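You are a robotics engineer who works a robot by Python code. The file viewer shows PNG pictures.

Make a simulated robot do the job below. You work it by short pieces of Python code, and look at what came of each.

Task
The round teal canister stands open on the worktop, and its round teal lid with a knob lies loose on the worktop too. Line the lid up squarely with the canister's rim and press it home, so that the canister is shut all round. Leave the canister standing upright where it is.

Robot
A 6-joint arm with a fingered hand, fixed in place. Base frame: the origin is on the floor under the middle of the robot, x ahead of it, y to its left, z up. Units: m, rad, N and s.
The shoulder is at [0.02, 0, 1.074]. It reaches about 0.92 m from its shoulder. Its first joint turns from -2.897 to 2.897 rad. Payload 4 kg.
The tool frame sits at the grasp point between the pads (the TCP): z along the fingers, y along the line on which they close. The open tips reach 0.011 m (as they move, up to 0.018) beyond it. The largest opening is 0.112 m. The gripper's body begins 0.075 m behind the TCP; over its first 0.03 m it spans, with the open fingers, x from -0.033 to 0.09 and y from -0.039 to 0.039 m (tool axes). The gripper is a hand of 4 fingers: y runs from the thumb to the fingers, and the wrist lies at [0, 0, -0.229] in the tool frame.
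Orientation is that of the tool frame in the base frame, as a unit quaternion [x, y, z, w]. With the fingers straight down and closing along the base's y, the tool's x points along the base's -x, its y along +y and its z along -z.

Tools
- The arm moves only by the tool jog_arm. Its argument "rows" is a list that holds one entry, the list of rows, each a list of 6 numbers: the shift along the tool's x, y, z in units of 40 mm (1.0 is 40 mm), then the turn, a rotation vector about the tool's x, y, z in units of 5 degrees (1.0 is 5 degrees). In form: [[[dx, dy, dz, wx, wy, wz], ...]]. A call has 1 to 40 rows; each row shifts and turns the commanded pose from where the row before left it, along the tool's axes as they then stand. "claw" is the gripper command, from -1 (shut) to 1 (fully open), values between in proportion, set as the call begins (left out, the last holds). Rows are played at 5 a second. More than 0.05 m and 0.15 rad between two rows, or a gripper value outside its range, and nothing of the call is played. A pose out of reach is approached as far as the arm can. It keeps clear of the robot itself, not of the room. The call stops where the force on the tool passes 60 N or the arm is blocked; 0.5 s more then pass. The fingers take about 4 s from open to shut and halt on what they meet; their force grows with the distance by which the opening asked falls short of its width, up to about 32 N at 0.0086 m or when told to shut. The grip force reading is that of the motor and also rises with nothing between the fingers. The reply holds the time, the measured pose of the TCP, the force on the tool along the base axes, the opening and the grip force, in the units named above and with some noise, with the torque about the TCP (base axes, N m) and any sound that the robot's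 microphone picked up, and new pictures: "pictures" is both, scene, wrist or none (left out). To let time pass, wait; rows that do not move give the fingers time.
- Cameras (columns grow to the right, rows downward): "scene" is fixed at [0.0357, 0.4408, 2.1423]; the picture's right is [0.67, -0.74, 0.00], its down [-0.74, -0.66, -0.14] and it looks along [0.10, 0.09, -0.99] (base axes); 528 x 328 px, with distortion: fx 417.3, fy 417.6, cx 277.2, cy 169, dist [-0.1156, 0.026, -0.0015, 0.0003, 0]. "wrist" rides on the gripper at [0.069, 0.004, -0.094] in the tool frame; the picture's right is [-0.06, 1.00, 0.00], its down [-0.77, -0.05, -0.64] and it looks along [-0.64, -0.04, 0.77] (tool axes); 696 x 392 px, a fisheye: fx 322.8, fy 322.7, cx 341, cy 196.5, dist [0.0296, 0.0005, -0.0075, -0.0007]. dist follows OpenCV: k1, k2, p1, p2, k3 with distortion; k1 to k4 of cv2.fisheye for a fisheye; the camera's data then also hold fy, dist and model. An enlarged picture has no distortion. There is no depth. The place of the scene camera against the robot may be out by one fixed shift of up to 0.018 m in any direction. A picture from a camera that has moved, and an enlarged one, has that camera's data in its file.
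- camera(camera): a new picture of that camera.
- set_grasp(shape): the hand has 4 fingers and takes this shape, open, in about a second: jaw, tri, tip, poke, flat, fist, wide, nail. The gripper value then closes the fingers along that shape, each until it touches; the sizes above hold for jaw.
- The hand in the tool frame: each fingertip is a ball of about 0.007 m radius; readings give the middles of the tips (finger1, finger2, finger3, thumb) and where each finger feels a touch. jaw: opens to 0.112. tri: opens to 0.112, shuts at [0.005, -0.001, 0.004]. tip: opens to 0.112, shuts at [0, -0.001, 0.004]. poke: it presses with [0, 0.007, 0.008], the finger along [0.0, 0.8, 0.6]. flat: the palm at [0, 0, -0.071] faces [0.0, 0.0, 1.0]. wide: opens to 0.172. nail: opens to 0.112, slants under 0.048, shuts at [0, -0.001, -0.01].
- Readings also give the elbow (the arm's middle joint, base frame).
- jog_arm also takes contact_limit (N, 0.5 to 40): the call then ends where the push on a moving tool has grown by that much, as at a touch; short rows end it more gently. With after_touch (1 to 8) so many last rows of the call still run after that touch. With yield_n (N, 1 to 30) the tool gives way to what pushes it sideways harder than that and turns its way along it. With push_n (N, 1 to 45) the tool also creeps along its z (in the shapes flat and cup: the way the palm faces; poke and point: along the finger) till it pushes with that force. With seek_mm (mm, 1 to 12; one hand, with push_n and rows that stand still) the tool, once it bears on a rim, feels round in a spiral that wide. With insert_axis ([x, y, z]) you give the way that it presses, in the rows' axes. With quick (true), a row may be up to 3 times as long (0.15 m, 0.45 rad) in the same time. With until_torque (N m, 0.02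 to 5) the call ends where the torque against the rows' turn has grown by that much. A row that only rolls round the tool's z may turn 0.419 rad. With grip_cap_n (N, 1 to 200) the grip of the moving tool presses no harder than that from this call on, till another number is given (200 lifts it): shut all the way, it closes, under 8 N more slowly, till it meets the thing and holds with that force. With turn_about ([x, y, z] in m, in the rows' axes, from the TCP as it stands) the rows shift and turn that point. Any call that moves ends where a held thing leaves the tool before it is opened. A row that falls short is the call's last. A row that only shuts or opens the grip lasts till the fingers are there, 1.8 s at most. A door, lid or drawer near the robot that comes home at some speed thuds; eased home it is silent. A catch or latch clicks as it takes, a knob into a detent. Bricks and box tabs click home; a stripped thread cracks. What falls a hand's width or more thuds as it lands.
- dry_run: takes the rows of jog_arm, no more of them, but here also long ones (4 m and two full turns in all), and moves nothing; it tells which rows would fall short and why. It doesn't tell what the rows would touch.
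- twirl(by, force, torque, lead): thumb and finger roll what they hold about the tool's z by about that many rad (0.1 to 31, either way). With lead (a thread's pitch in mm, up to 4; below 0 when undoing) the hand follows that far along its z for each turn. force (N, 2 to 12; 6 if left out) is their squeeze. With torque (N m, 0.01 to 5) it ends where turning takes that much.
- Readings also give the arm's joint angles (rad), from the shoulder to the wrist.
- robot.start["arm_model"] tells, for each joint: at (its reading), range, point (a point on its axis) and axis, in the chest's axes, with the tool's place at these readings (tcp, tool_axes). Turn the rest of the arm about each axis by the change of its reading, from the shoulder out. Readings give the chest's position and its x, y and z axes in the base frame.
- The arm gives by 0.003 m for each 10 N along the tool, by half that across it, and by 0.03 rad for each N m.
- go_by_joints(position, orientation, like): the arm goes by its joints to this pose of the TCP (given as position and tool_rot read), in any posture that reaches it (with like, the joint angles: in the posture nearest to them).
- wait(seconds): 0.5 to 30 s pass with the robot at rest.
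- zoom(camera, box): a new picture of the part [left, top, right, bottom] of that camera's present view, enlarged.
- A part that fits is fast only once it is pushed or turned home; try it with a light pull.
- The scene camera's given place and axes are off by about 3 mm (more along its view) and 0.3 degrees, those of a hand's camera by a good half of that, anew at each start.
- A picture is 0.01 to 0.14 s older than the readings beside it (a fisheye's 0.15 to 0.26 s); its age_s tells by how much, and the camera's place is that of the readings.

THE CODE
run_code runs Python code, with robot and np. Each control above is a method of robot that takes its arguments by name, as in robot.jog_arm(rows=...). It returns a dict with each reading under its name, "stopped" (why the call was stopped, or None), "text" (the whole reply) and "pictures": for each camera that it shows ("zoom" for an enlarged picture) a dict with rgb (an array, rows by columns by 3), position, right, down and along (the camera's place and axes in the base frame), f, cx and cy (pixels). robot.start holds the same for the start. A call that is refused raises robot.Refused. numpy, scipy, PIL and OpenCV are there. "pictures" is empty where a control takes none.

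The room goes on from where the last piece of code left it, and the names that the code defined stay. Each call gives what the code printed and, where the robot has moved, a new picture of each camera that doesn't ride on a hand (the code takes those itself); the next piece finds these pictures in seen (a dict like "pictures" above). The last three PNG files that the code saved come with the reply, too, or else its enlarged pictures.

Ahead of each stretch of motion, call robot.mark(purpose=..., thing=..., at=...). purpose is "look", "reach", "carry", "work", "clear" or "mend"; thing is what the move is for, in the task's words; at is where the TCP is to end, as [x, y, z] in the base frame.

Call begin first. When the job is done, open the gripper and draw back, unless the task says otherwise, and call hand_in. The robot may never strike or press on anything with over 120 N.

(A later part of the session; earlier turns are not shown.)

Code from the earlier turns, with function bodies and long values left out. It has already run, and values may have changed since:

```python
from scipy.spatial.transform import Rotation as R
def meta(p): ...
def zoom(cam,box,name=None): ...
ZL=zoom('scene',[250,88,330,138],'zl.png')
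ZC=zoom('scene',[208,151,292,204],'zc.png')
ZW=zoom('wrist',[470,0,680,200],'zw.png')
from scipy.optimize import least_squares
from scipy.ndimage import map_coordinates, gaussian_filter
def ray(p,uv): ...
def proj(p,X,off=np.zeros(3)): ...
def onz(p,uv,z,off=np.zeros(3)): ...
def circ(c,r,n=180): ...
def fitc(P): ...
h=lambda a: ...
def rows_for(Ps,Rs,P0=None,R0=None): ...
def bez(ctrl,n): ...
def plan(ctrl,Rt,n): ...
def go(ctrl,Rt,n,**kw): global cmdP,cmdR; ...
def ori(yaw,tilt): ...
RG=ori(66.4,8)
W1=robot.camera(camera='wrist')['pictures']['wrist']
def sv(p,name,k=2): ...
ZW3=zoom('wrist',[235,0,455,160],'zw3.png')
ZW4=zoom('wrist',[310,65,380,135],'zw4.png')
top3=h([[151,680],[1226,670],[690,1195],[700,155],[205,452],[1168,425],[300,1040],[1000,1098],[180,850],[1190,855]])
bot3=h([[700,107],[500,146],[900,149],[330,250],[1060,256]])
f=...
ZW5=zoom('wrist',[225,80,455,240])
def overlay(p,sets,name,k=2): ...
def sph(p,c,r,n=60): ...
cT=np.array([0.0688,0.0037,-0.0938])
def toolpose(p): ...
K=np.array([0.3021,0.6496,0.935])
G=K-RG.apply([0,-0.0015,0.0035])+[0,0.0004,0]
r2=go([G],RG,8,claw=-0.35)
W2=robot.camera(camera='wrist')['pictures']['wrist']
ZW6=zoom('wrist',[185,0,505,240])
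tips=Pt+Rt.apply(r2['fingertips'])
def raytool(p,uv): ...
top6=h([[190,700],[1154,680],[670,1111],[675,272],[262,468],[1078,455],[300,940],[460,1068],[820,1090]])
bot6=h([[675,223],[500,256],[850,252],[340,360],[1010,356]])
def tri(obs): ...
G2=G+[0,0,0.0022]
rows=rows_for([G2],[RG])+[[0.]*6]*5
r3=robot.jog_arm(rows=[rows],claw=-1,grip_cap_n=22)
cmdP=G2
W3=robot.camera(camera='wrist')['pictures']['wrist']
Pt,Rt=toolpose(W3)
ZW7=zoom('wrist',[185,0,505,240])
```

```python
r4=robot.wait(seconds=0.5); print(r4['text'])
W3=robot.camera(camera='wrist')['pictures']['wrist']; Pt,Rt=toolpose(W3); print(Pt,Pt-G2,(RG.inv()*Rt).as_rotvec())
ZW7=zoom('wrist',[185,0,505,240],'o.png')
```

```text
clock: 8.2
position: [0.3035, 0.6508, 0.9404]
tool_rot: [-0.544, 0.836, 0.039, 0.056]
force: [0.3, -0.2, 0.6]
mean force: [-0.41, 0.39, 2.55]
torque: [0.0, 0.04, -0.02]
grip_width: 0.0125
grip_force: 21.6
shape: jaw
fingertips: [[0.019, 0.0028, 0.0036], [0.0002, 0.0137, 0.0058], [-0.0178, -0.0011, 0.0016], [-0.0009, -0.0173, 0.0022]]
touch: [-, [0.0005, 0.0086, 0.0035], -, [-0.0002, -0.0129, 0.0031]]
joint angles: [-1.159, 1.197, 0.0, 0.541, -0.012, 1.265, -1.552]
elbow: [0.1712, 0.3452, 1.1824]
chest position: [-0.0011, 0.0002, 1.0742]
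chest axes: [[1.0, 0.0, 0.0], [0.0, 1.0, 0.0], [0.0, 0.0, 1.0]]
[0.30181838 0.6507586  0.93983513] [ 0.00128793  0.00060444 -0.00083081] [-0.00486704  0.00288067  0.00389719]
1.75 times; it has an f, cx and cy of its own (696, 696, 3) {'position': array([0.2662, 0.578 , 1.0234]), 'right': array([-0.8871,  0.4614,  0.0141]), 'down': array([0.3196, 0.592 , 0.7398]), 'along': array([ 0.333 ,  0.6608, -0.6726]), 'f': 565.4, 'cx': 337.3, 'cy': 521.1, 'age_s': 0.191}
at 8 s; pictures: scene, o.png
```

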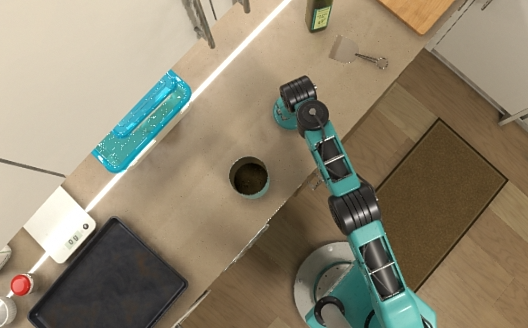

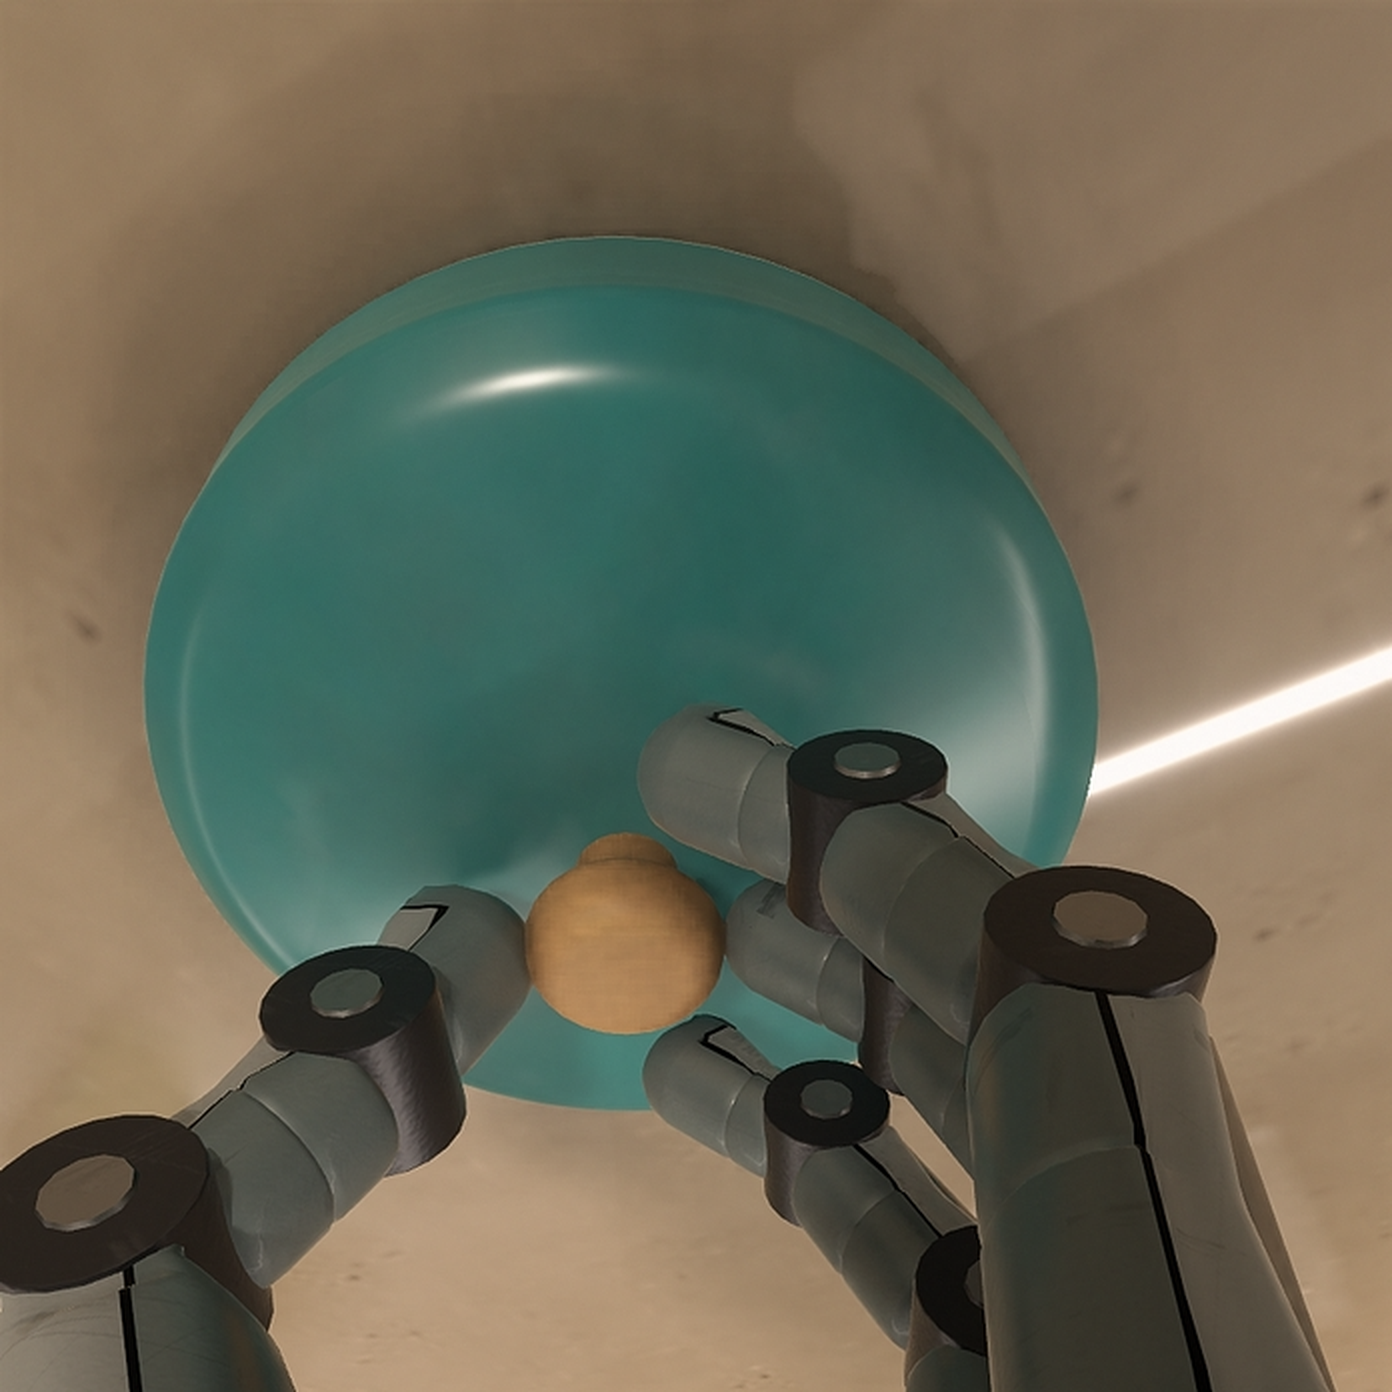

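```python
RC=ori(85,8)
ctrl=[[0.294,0.630,1.04],[0.24,0.60,1.105],[0.165,0.595,1.105]]
rows,_,_=plan(ctrl,RC,16)
d=robot.dry_run(rows=[rows]); print(d['text'])
if 'every row is in reach' in d['text']:
    robot.mark(purpose='carry',thing='round teal lid',at=ctrl[-1])
    r5=go(ctrl,RC,16)
    W4=robot.camera(camera='wrist')['pictures']['wrist']; Pt,Rt=toolpose(W4); print(Pt,Pt-cmdP,(RC.inv()*Rt).as_rotvec())
    sv(W4,'w4.png')
    ZW8=zoom('wrist',[185,0,505,240],'zw8.png')
```

```text
every row is in reach
fingertips at the last pose, as now bent (base frame): [[0.162, 0.578, 1.1], [0.154, 0.598, 1.1], [0.169, 0.615, 1.106], [0.185, 0.595, 1.103]]
clock: 11.9
position: [0.1672, 0.5961, 1.1043]
tool_rot: [-0.673, 0.736, 0.045, 0.052]
force: [-0.4, 0.0, 0.0]
torque: [0.0, 0.0, -0.02]
grip_width: 0.0085
grip_force: 10.1
shape: jaw
fingertips: [[0.0193, 0.0003, 0.0019], [0.0002, 0.0137, 0.0058], [-0.0189, -0.0046, 0.0019], [0.0004, -0.0173, 0.0037]]
touch: [-, [0.0009, 0.01, 0.0054], -, [0.0001, -0.0125, 0.0043]]
joint angles: [-1.314, 0.698, 0.0, 1.047, -0.065, 1.257, -1.677]
elbow: [0.0913, 0.2687, 1.3466]
joints allow a turn about the tool's z of: [4.538, -1.222]
chest position: [-0.0011, 0.0002, 1.0742]
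chest axes: [[1.0, 0.0, 0.0], [0.0, 1.0, 0.0], [0.0, 0.0, 1.0]]
[0.16535835 0.59494317 1.10452705] [ 3.58353290e-04 -5.68288020e-05 -4.72952881e-04] [ 0.0040039  -0.001523    0.00017499]
1.75 times; it has an f, cx and cy of its own (696, 696, 3) {'position': array([0.1542, 0.5143, 1.1877]), 'right': array([-0.9883,  0.1519,  0.0051]), 'down': array([0.1053, 0.6607, 0.7433]), 'along': array([ 0.1095,  0.7352, -0.669 ]), 'f': 565.4, 'cx': 337.3, 'cy': 521.1, 'age_s': 0.175}
at 12 s; pictures: scene, w4.png, zw8.png
```

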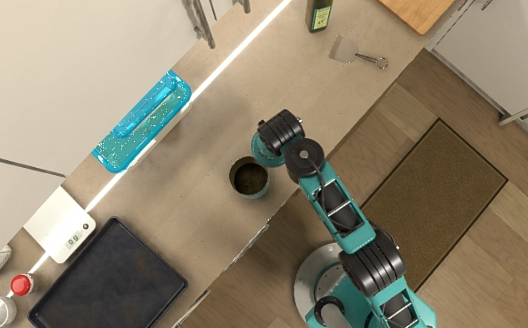

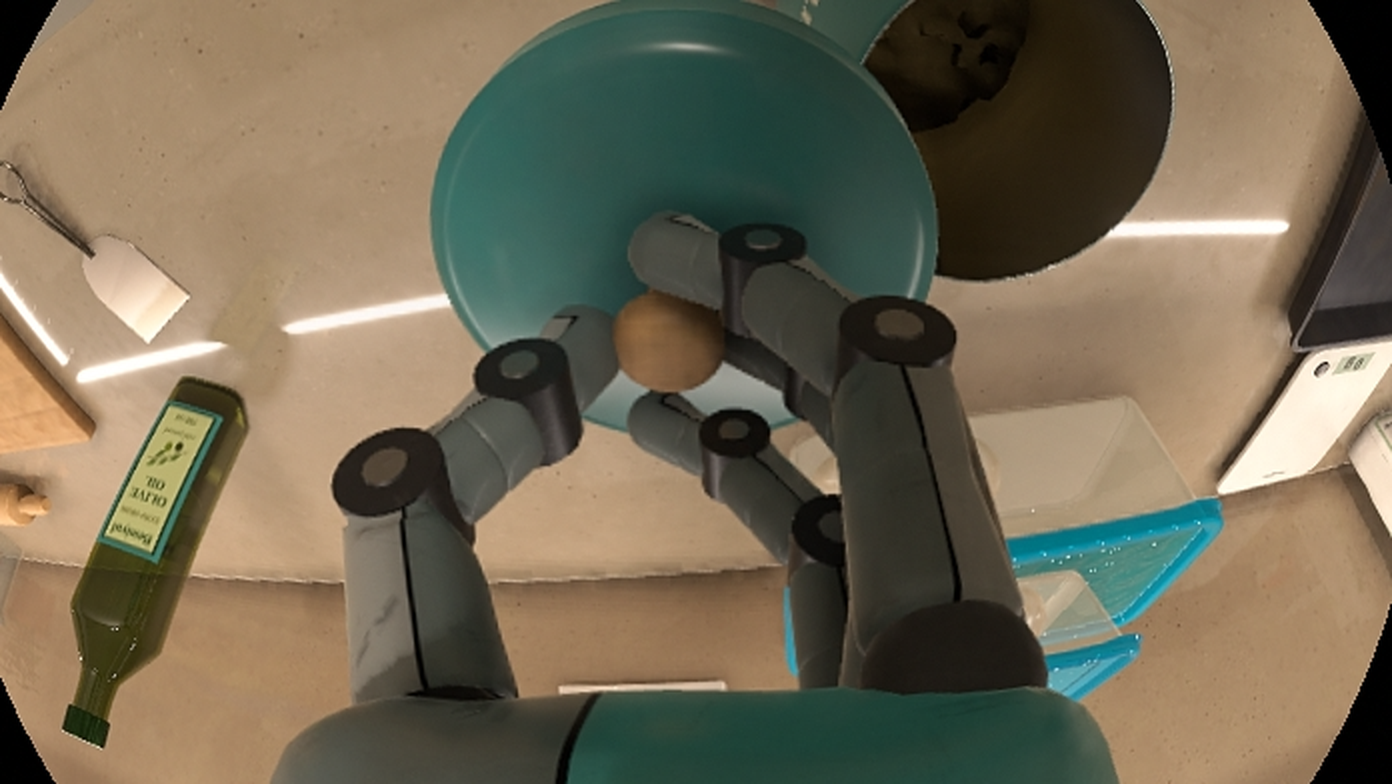

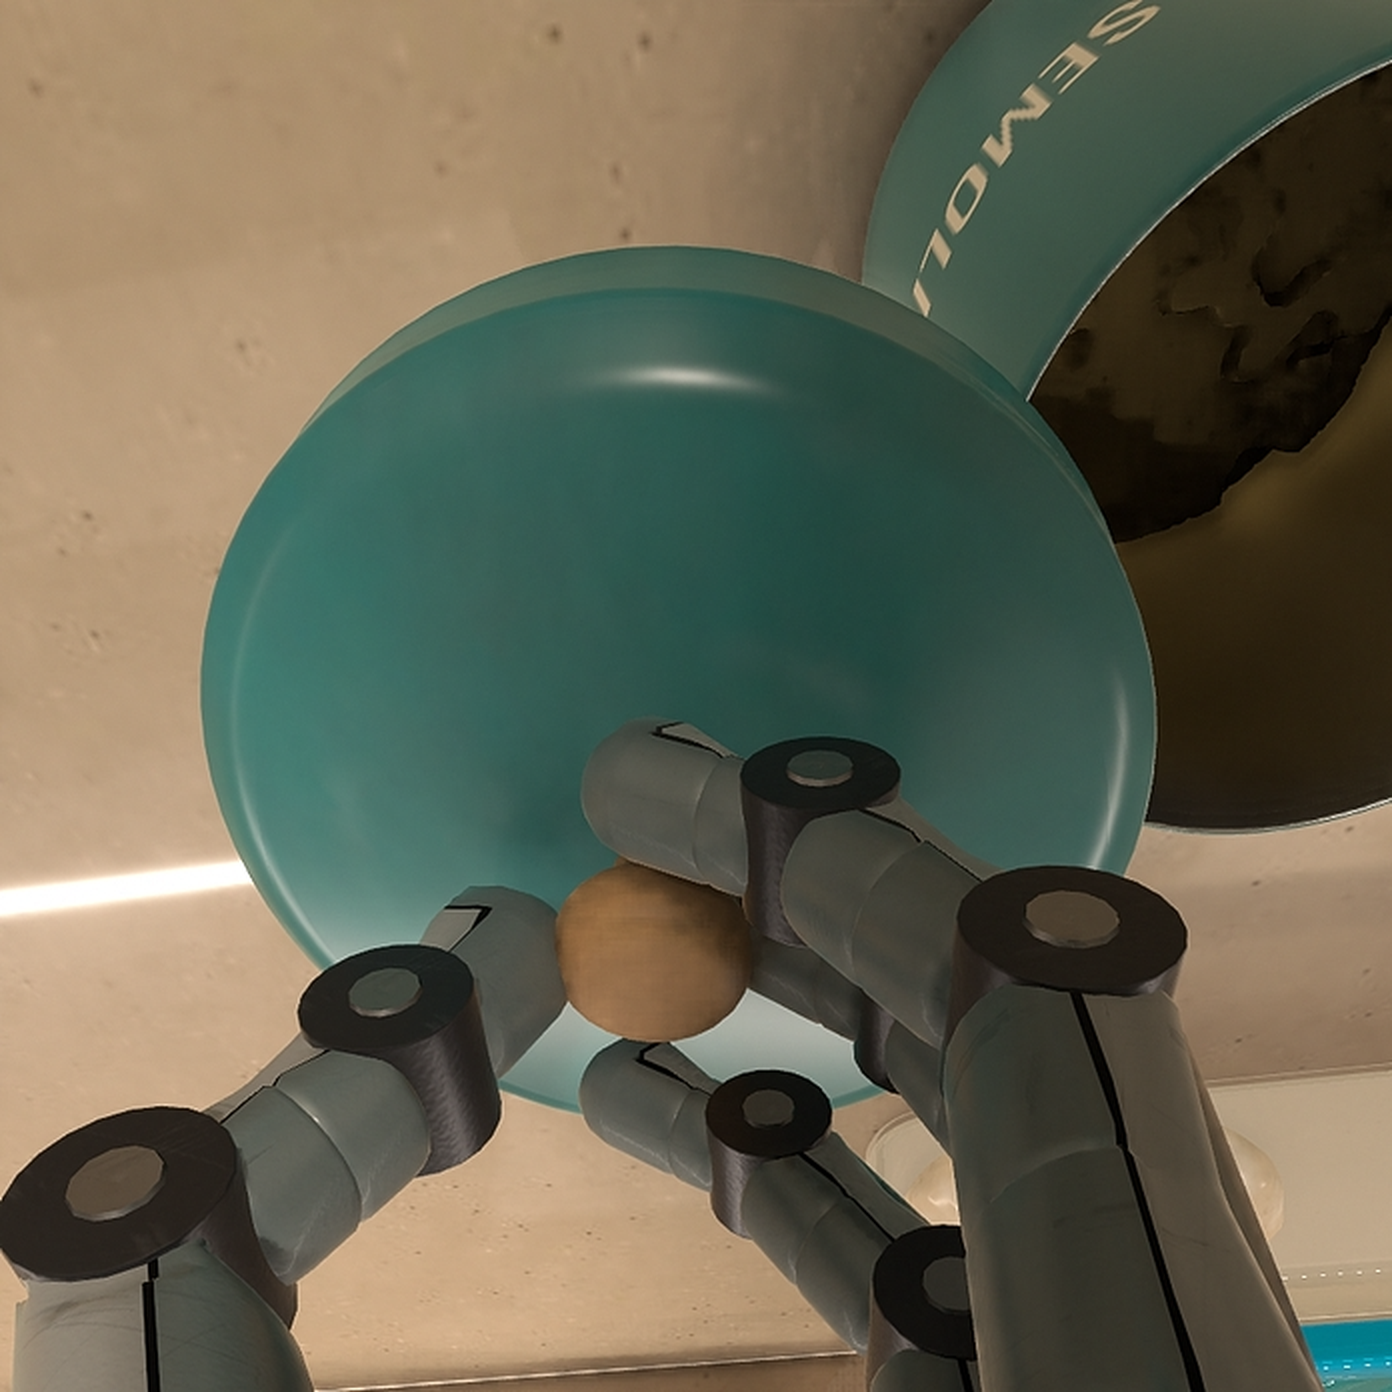

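```python
ZW9=zoom('wrist',[400,0,610,160],'zw9.png')
ZS2=zoom('scene',[212,125,312,203],'zs2.png')
ZS3=zoom('scene',[235,125,305,175],'zs3.png')
```

```text
1.96 times; it has an f, cx and cy of its own (696, 696, 3) {'position': array([0.1542, 0.5143, 1.1877]), 'right': array([-0.9883,  0.1519,  0.0051]), 'down': array([0.1053, 0.6607, 0.7433]), 'along': array([ 0.1095,  0.7352, -0.669 ]), 'f': 633.0, 'cx': -117.5, 'cy': 681.4, 'age_s': 0.175}
4.19 times; it has an f, cx and cy of its own (328, 528, 3) {'position': array([0.0357, 0.4408, 2.1423]), 'right': array([ 0.6699, -0.7425,  0.    ]), 'down': array([-0.7354, -0.6635, -0.1378]), 'along': array([ 0.1023,  0.0923, -0.9905]), 'f': 1750.2, 'cx': 328.1, 'cy': 185.0, 'age_s': 0.1}
6.56 times; it has an f, cx and cy of its own (328, 528, 3) {'position': array([0.0357, 0.4408, 2.1423]), 'right': array([ 0.6699, -0.7425,  0.    ]), 'down': array([-0.7354, -0.6635, -0.1378]), 'along': array([ 0.1023,  0.0923, -0.9905]), 'f': 2738.0, 'cx': 311.6, 'cy': 288.9, 'age_s': 0.1}
at 12 s; pictures: zw9.png, zs2.png, zs3.png
```

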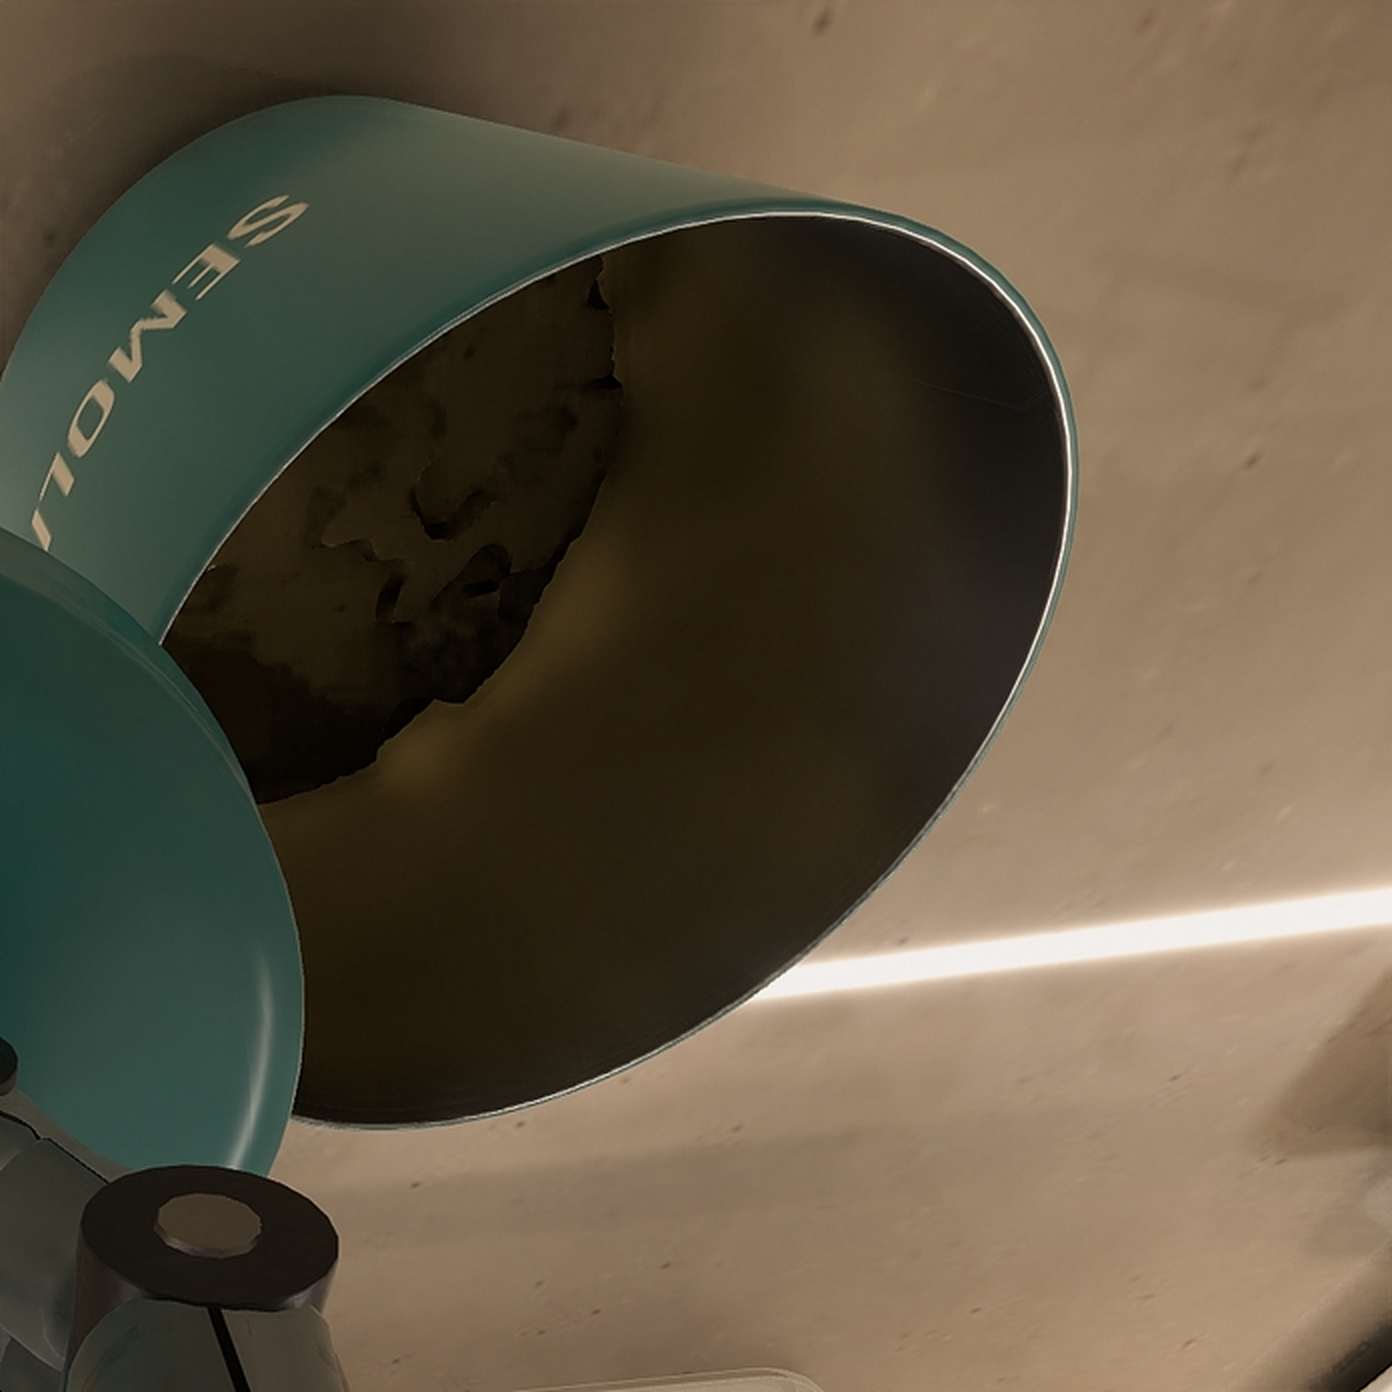

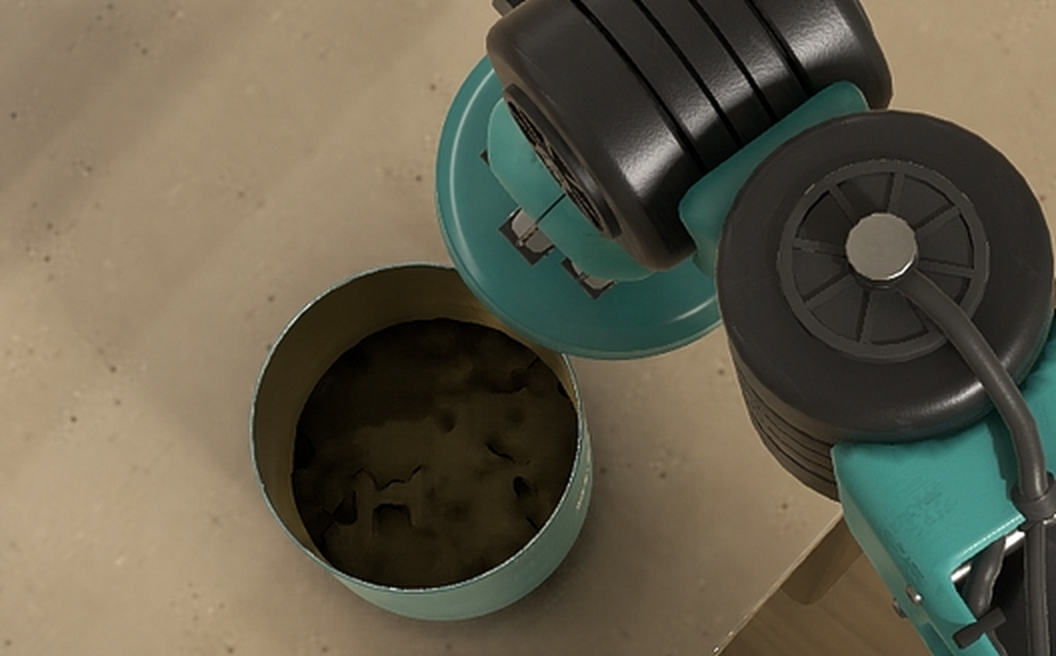

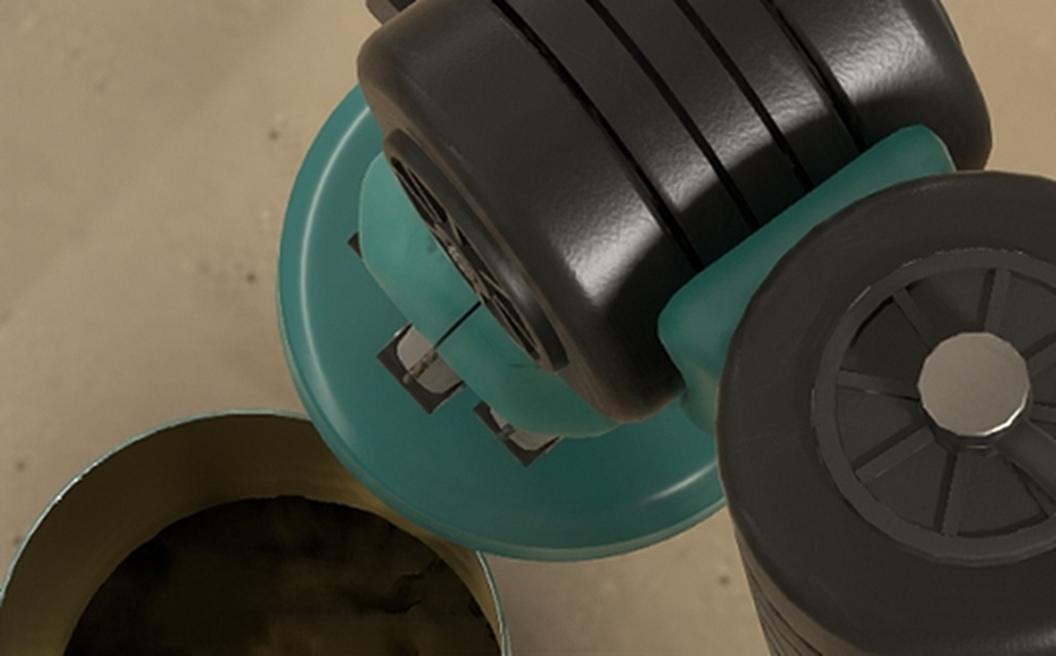

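```python
def ridge(p,c,r,off=np.zeros(3),w=6):
    g=p['rgb'].astype(float).mean(2); uv=proj(p,circ(c,r,180),off); t=np.roll(uv,-1,0)-np.roll(uv,1,0); n=np.c_[t[:,1],-t[:,0]]; n/=np.linalg.norm(n,axis=1)[:,None]
    if ((uv-uv.mean(0))*n).sum()<0: n=-n
    s=np.arange(-w,w+.01,.25); out=[]
    for q,m in zip(uv,n):
        P=q+s[:,None]*m; v=map_coordinates(g,[P[:,1],P[:,0]],order=1); dv=np.gradient(gaussian_filter(v,2))
        i=np.argmax(dv)
        if v[0]<65 and dv[i]>6 and 2<i<len(s)-3: out.append(P[i])
    return np.array(out)
rim9=h([[800,213],[1068,460],[985,742],[760,988],[400,1123],[165,640],[330,420],[560,265],[1000,290]])
for z in (1.026,1.03,1.034): print(z,f(fitc(onz(ZW9,rim9,z))))
c9,r9,_=fitc(onz(ZW9,rim9,1.03))
E9=ridge(ZW9,[*c9,1.03],r9); E0=ridge(ZW,[0.0712,0.5948,1.03],0.0523); ES=ridge(ZC,[0.0856,0.5892,1.03],0.052)
def rfit(P):
    for _ in range(4):
        c,r,s=fitc(P); e=np.abs(np.hypot(*(P[:,:2]-c).T)-r); P=P[e<max(2*s,1e-4)]
    return fitc(P)
print(len(E9),len(E0),len(ES))
for z in (1.026,1.028,1.03,1.032,1.034): print(z,f(rfit(onz(ZW9,E9,z))),f(rfit(onz(ZW,E0,z))),f(rfit(onz(ZC,ES,z))))
```

```text
1.026 ([0.0673, 0.5985], 0.0538, 0.00024)
1.03 ([0.0695, 0.5964], 0.0525, 0.00024)
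1.034 ([0.0716, 0.5943], 0.0511, 0.00023)
135 180 180
1.026 ([0.0675, 0.5985], 0.0536, 7e-05) ([0.0715, 0.5979], 0.0529, 0.00014) ([0.0858, 0.5901], 0.0524, 0.00013)
1.028 ([0.0686, 0.5974], 0.053, 7e-05) ([0.0713, 0.5962], 0.0525, 0.00014) ([0.0857, 0.5898], 0.0524, 0.00013)
1.03 ([0.0696, 0.5964], 0.0523, 7e-05) ([0.0712, 0.5945], 0.0522, 0.00014) ([0.0856, 0.5896], 0.0523, 0.00012)
1.032 ([0.0707, 0.5954], 0.0516, 7e-05) ([0.071, 0.5927], 0.0518, 0.00014) ([0.0855, 0.5893], 0.0522, 0.00012)
1.034 ([0.0718, 0.5943], 0.051, 7e-05) ([0.0708, 0.591], 0.0514, 0.00014) ([0.0854, 0.589], 0.0521, 0.00012)
at 12 s; pictures: none, as the robot has not moved
```

```python
from scipy.spatial import ConvexHull
def chroma(p):
    a=p['rgb'].astype(float); return gaussian_filter((a[...,1]-a[...,0])/(a.sum(2)+20),0.7)
def lid_edges(p,c,rmin,rmax,angs):
    ch=chroma(p); g=p['rgb'].astype(float).mean(2); out=[]
    for a in np.radians(angs):
        s=np.arange(rmin,rmax,.25); P=np.array(c)+s[:,None]*[np.cos(a),np.sin(a)]
        v=map_coordinates(ch,[P[:,1],P[:,0]],order=1,mode='nearest'); idx=np.where((v[:-1]>0.01)&(v[1:]<=0.01))[0]
        for i in idx:
            if i+24<len(v) and v[i+12:i+24].mean()<-0.03 and v[max(i-30,0):i-10].mean()>0.04: out.append(P[i]); break
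    return np.array(out)
L3=lid_edges(ZW3,h([689,660]),240,300,range(0,360,3))
L6=lid_edges(ZW6,h([672,680]),200,260,range(0,360,3))
L7=lid_edges(ZW7,h([621,680]),200,260,range(0,360,3))
L8=lid_edges(ZW8,h([678,690]),195,260,range(0,360,3))
LS=lid_edges(ZL,h([525,328]),100,135,range(0,360,3))
LS3=lid_edges(ZS3,h([556,280]),120,160,range(55,225,3))
print(len(L3),len(L6),len(L7),len(L8),len(LS),len(LS3))
def model(sh,n=120):
    rb,r1,h1,r2,h2=sh[:5]; return np.vstack([circ([0,0,0],rb,n),circ([0,0,h1],r1,n),circ([0,0,h2],r2,n)])
def sil(p,X,E,off=np.zeros(3)):
    H=ConvexHull(proj(p,X,off)).equations; return (E@H[:,:2].T+H[:,2]).max(1)
crease3=h([[700,155],[500,185],[900,190],[330,283],[1060,291]]); 
def res(x):
    sh=[x[0],x[0],x[1],x[2],x[3]]; M=model(sh); c=x[4:7]; hk=x[7]
    return np.concatenate([sil(ZW3,M+c,L3),sil(ZW6,M+c+x[8:11],L6),x[8:11]/0.0003,
      3*(proj(ZW3,c+[0,0,hk])[0]-h([694.5,908.5])),3*(proj(ZW6,c+x[8:11]+[0,0,hk])[0]-h([678,946])),[(x[0]-0.0551)/0.00005,(x[2]-0.051)/0.001,(x[3]-0.017)/0.002]])
s=least_squares(res,[0.055,0.013,0.051,0.017,0.302,0.6495,0.901,0.036,0,0,0],x_scale=0.001,loss='soft_l1'); xs=s.x
print(xs.round(4),np.std(s.fun))
sh=[xs[0],xs[0],xs[1],xs[2],xs[3]]; M=model(sh); hk=xs[7]
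def fitlid(p,E,kn,c0,wk=3):
    def res(x):
        Q=R.from_rotvec([x[3],x[4],0]); return np.concatenate([sil(p,Q.apply(M)+x[:3],E),wk*(proj(p,x[:3]+Q.apply([0,0,hk]))[0]-kn)])
    s=least_squares(res,[*c0,0,0],x_scale=[.001]*3+[.02]*2,loss='soft_l1'); x=s.x
    Pt,Rt=toolpose(p); n=R.from_rotvec([x[3],x[4],0]).apply([0,0,1])
    print('c',x[:3].round(4),'tilt deg',np.degrees(x[3:]).round(2),'rms',np.std(s.fun).round(2),'in tool',Rt.inv().apply(x[:3]-Pt).round(4),Rt.inv().apply(n).round(4),'knob',Rt.inv().apply(x[:3]+hk*n-Pt).round(4))
    return x,Rt.inv().apply(x[:3]-Pt),Rt.inv().apply(n)
for wk in (0.01,3):
    x7,c7,n7=fitlid(ZW7,L7,h([625.5,945.5]),[0.306,0.65,0.9],wk)
    x8,c8,n8=fitlid(ZW8,L8,h([654.5,951]),[0.165,0.595,1.065],wk)
Q=R.from_rotvec([x8[3],x8[4],0])
overlay(ZW8,[(Q.apply(M)+x8[:3],'yellow'),(Q.apply(circ([0,0,hk],0.0105,40))+x8[:3],'blue')],'o.png')
```

```text
108 93 90 76 120 57
[ 5.510e-02  1.560e-02  5.120e-02  1.970e-02  3.021e-01  6.494e-01
  8.977e-01  3.840e-02  1.000e-04  5.000e-04 -3.000e-04] 0.6890482263619477
c [0.3081 0.6493 0.8957] tilt deg [-0.27 -0.18] rms 0.74 in tool [ 0.0048 -0.0065  0.0439] [-0.1393  0.0102 -0.9902] knob [-0.0006 -0.0061  0.0058]
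c [0.166  0.5975 1.062 ] tilt deg [2.19 3.9 ] rms 3.99 in tool [ 0.0034 -0.0002  0.0425] [-0.1084 -0.0751 -0.9913] knob [-0.0007 -0.0031  0.0044]
c [0.3081 0.6494 0.8957] tilt deg [-0.2 -0.2] rms 0.74 in tool [ 0.0048 -0.0065  0.0439] [-0.1381  0.01   -0.9904] knob [-0.0005 -0.0062  0.0058]
c [0.166  0.5975 1.0618] tilt deg [2.53 3.72] rms 3.97 in tool [ 0.0034 -0.0003  0.0426] [-0.1024 -0.0724 -0.9921] knob [-0.0005 -0.003   0.0045]
at 12 s; pictures: o.png
```

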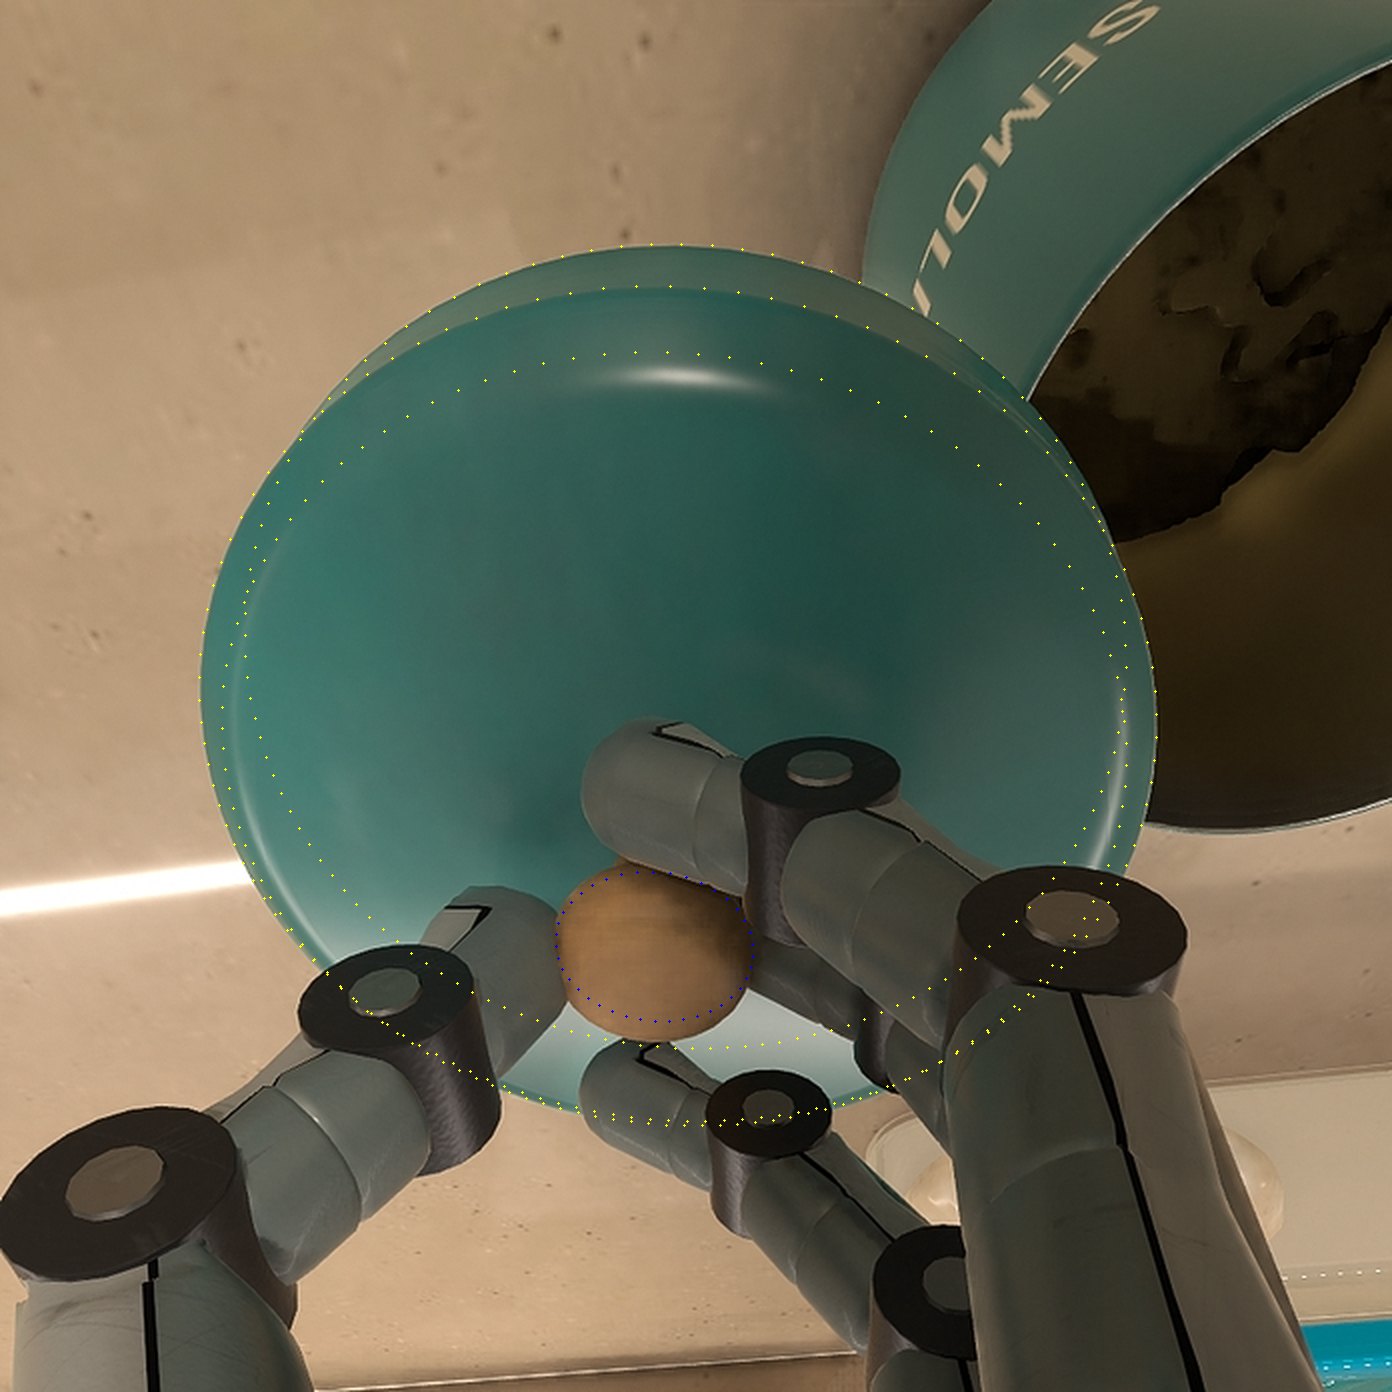

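```python
X8=Q.apply(M)+x8[:3]
for dz in (-0.01,0,0.01):
    s=least_squares(lambda o:sil(ZS3,X8,LS3,np.r_[o,dz]),[-0.015,0.006],x_scale=.001,loss='soft_l1')
    s2=least_squares(lambda o:sil(ZL,M+xs[4:7],LS,np.r_[o,dz]),[-0.015,0.006],x_scale=.001,loss='soft_l1')
    print(dz,s.x.round(4),np.std(s.fun).round(2),s2.x.round(4),np.mean(s2.fun).round(2),'canister',f(rfit(onz(ZC,ES,1.030,np.r_[s.x,dz]))))
def level(Rc,nT):
    n=Rc.apply(nT); ax=np.cross(n,[0,0,1]); return R.from_rotvec(ax/np.linalg.norm(ax)*np.arcsin(np.linalg.norm(ax)))*Rc
RP=level(RC,n8); C=np.array([0.0698,0.5962,1.030])
A=C+[0,0,0.012]-RP.apply(c8); print(A,RP.apply([0,0,1]))
ctrl=[[0.10,0.595,1.108],A+[0,0,0.02],A]
rows,_,_=plan(ctrl,RP,10); print(robot.dry_run(rows=[rows])['text'])
```

```text
-0.01 [-0.0141  0.0076] 0.57 [-0.013   0.0074] -0.0 canister ([0.0711, 0.5958], 0.0518, 0.00012)
0 [-0.0148  0.0061] 0.36 [-0.0153  0.0058] 0.97 canister ([0.0708, 0.5957], 0.0523, 0.00012)
0.01 [-0.0155  0.0046] 0.62 [-0.0176  0.0042] 1.92 canister ([0.0706, 0.5955], 0.0527, 0.00013)
[0.06637746 0.59549492 1.08462805] [ 0.08054169  0.09607111 -0.99211057]
every row is in reach
fingertips at the last pose, as now bent (base frame): [[0.067, 0.578, 1.081], [0.056, 0.598, 1.079], [0.075, 0.615, 1.085], [0.085, 0.595, 1.083]]
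at 12 s; pictures: scene
```

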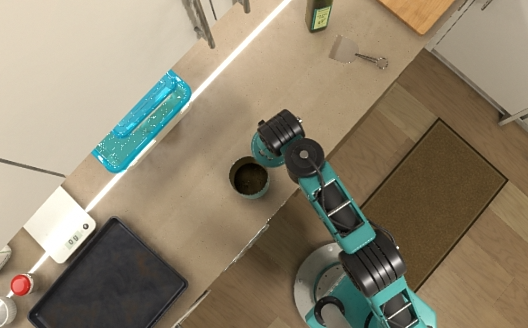

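```python
C=np.array([0.0703,0.5959,1.0305]); A=C+[0,0,0.012]-RP.apply(c8)
robot.mark(purpose='carry',thing='round teal lid',at=[float(x) for x in A])
r6=go([[0.10,0.595,1.108],A+[0,0,0.02],A],RP,10)
ZW10=zoom('wrist',[185,0,505,240],'zw10.png'); Pt,Rt=toolpose(ZW10); print(Pt,Pt-cmdP,(RP.inv()*Rt).as_rotvec())
ZW11=zoom('wrist',[205,0,485,60],'zw11.png')
ZS4=zoom('scene',[208,151,292,204],'zs4.png')
```

```text
clock: 14.3
position: [0.0679, 0.596, 1.0853]
tool_rot: [-0.677, 0.734, 0.006, 0.062]
force: [0.0, -0.2, -0.6]
torque: [-0.01, 0.01, 0.0]
grip_width: 0.0072
grip_force: 10.2
shape: jaw
fingertips: [[0.0187, -0.0004, 0.002], [-0.0001, 0.0124, 0.0042], [-0.0189, -0.0046, 0.0019], [0.0001, -0.0173, 0.0034]]
touch: [-, [0.0013, 0.0079, 0.0045], -, [-0.0002, -0.0123, 0.0043]]
joint angles: [-1.55, 0.689, 0.0, 1.129, 0.229, 1.22, -1.73]
elbow: [0.0249, 0.2753, 1.3492]
joints allow a turn about the tool's z of: [4.712, -1.222]
chest position: [-0.0011, 0.0002, 1.0742]
chest axes: [[1.0, 0.0, 0.0], [0.0, 1.0, 0.0], [0.0, 0.0, 1.0]]
1.75 times; it has an f, cx and cy of its own (696, 696, 3) {'position': array([0.0515, 0.5187, 1.1715]), 'right': array([-0.9869,  0.1471, -0.066 ]), 'down': array([0.056 , 0.6965, 0.7154]), 'along': array([ 0.1512,  0.7024, -0.6956]), 'f': 565.4, 'cx': 337.3, 'cy': 521.1, 'age_s': 0.175}
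[0.06786421 0.5952637  1.08538507] [9.86744476e-04 6.87877131e-05 2.57013374e-04] [-0.00031042  0.00448993 -0.00286958]
2.05 times; it has an f, cx and cy of its own (696, 696, 3) {'position': array([0.0515, 0.5187, 1.1715]), 'right': array([-0.9869,  0.1471, -0.066 ]), 'down': array([0.056 , 0.6965, 0.7154]), 'along': array([ 0.1512,  0.7024, -0.6956]), 'f': 661.5, 'cx': 336.5, 'cy': 741.2, 'age_s': 0.175}
6.18 times; it has an f, cx and cy of its own (328, 528, 3) {'position': array([0.0357, 0.4408, 2.1423]), 'right': array([ 0.6699, -0.7425,  0.    ]), 'down': array([-0.7354, -0.6635, -0.1378]), 'along': array([ 0.1023,  0.0923, -0.9905]), 'f': 2578.9, 'cx': 432.8, 'cy': 111.1, 'age_s': 0.101}
at 14 s; pictures: scene, zw10.png, zw11.png, zs4.png
```

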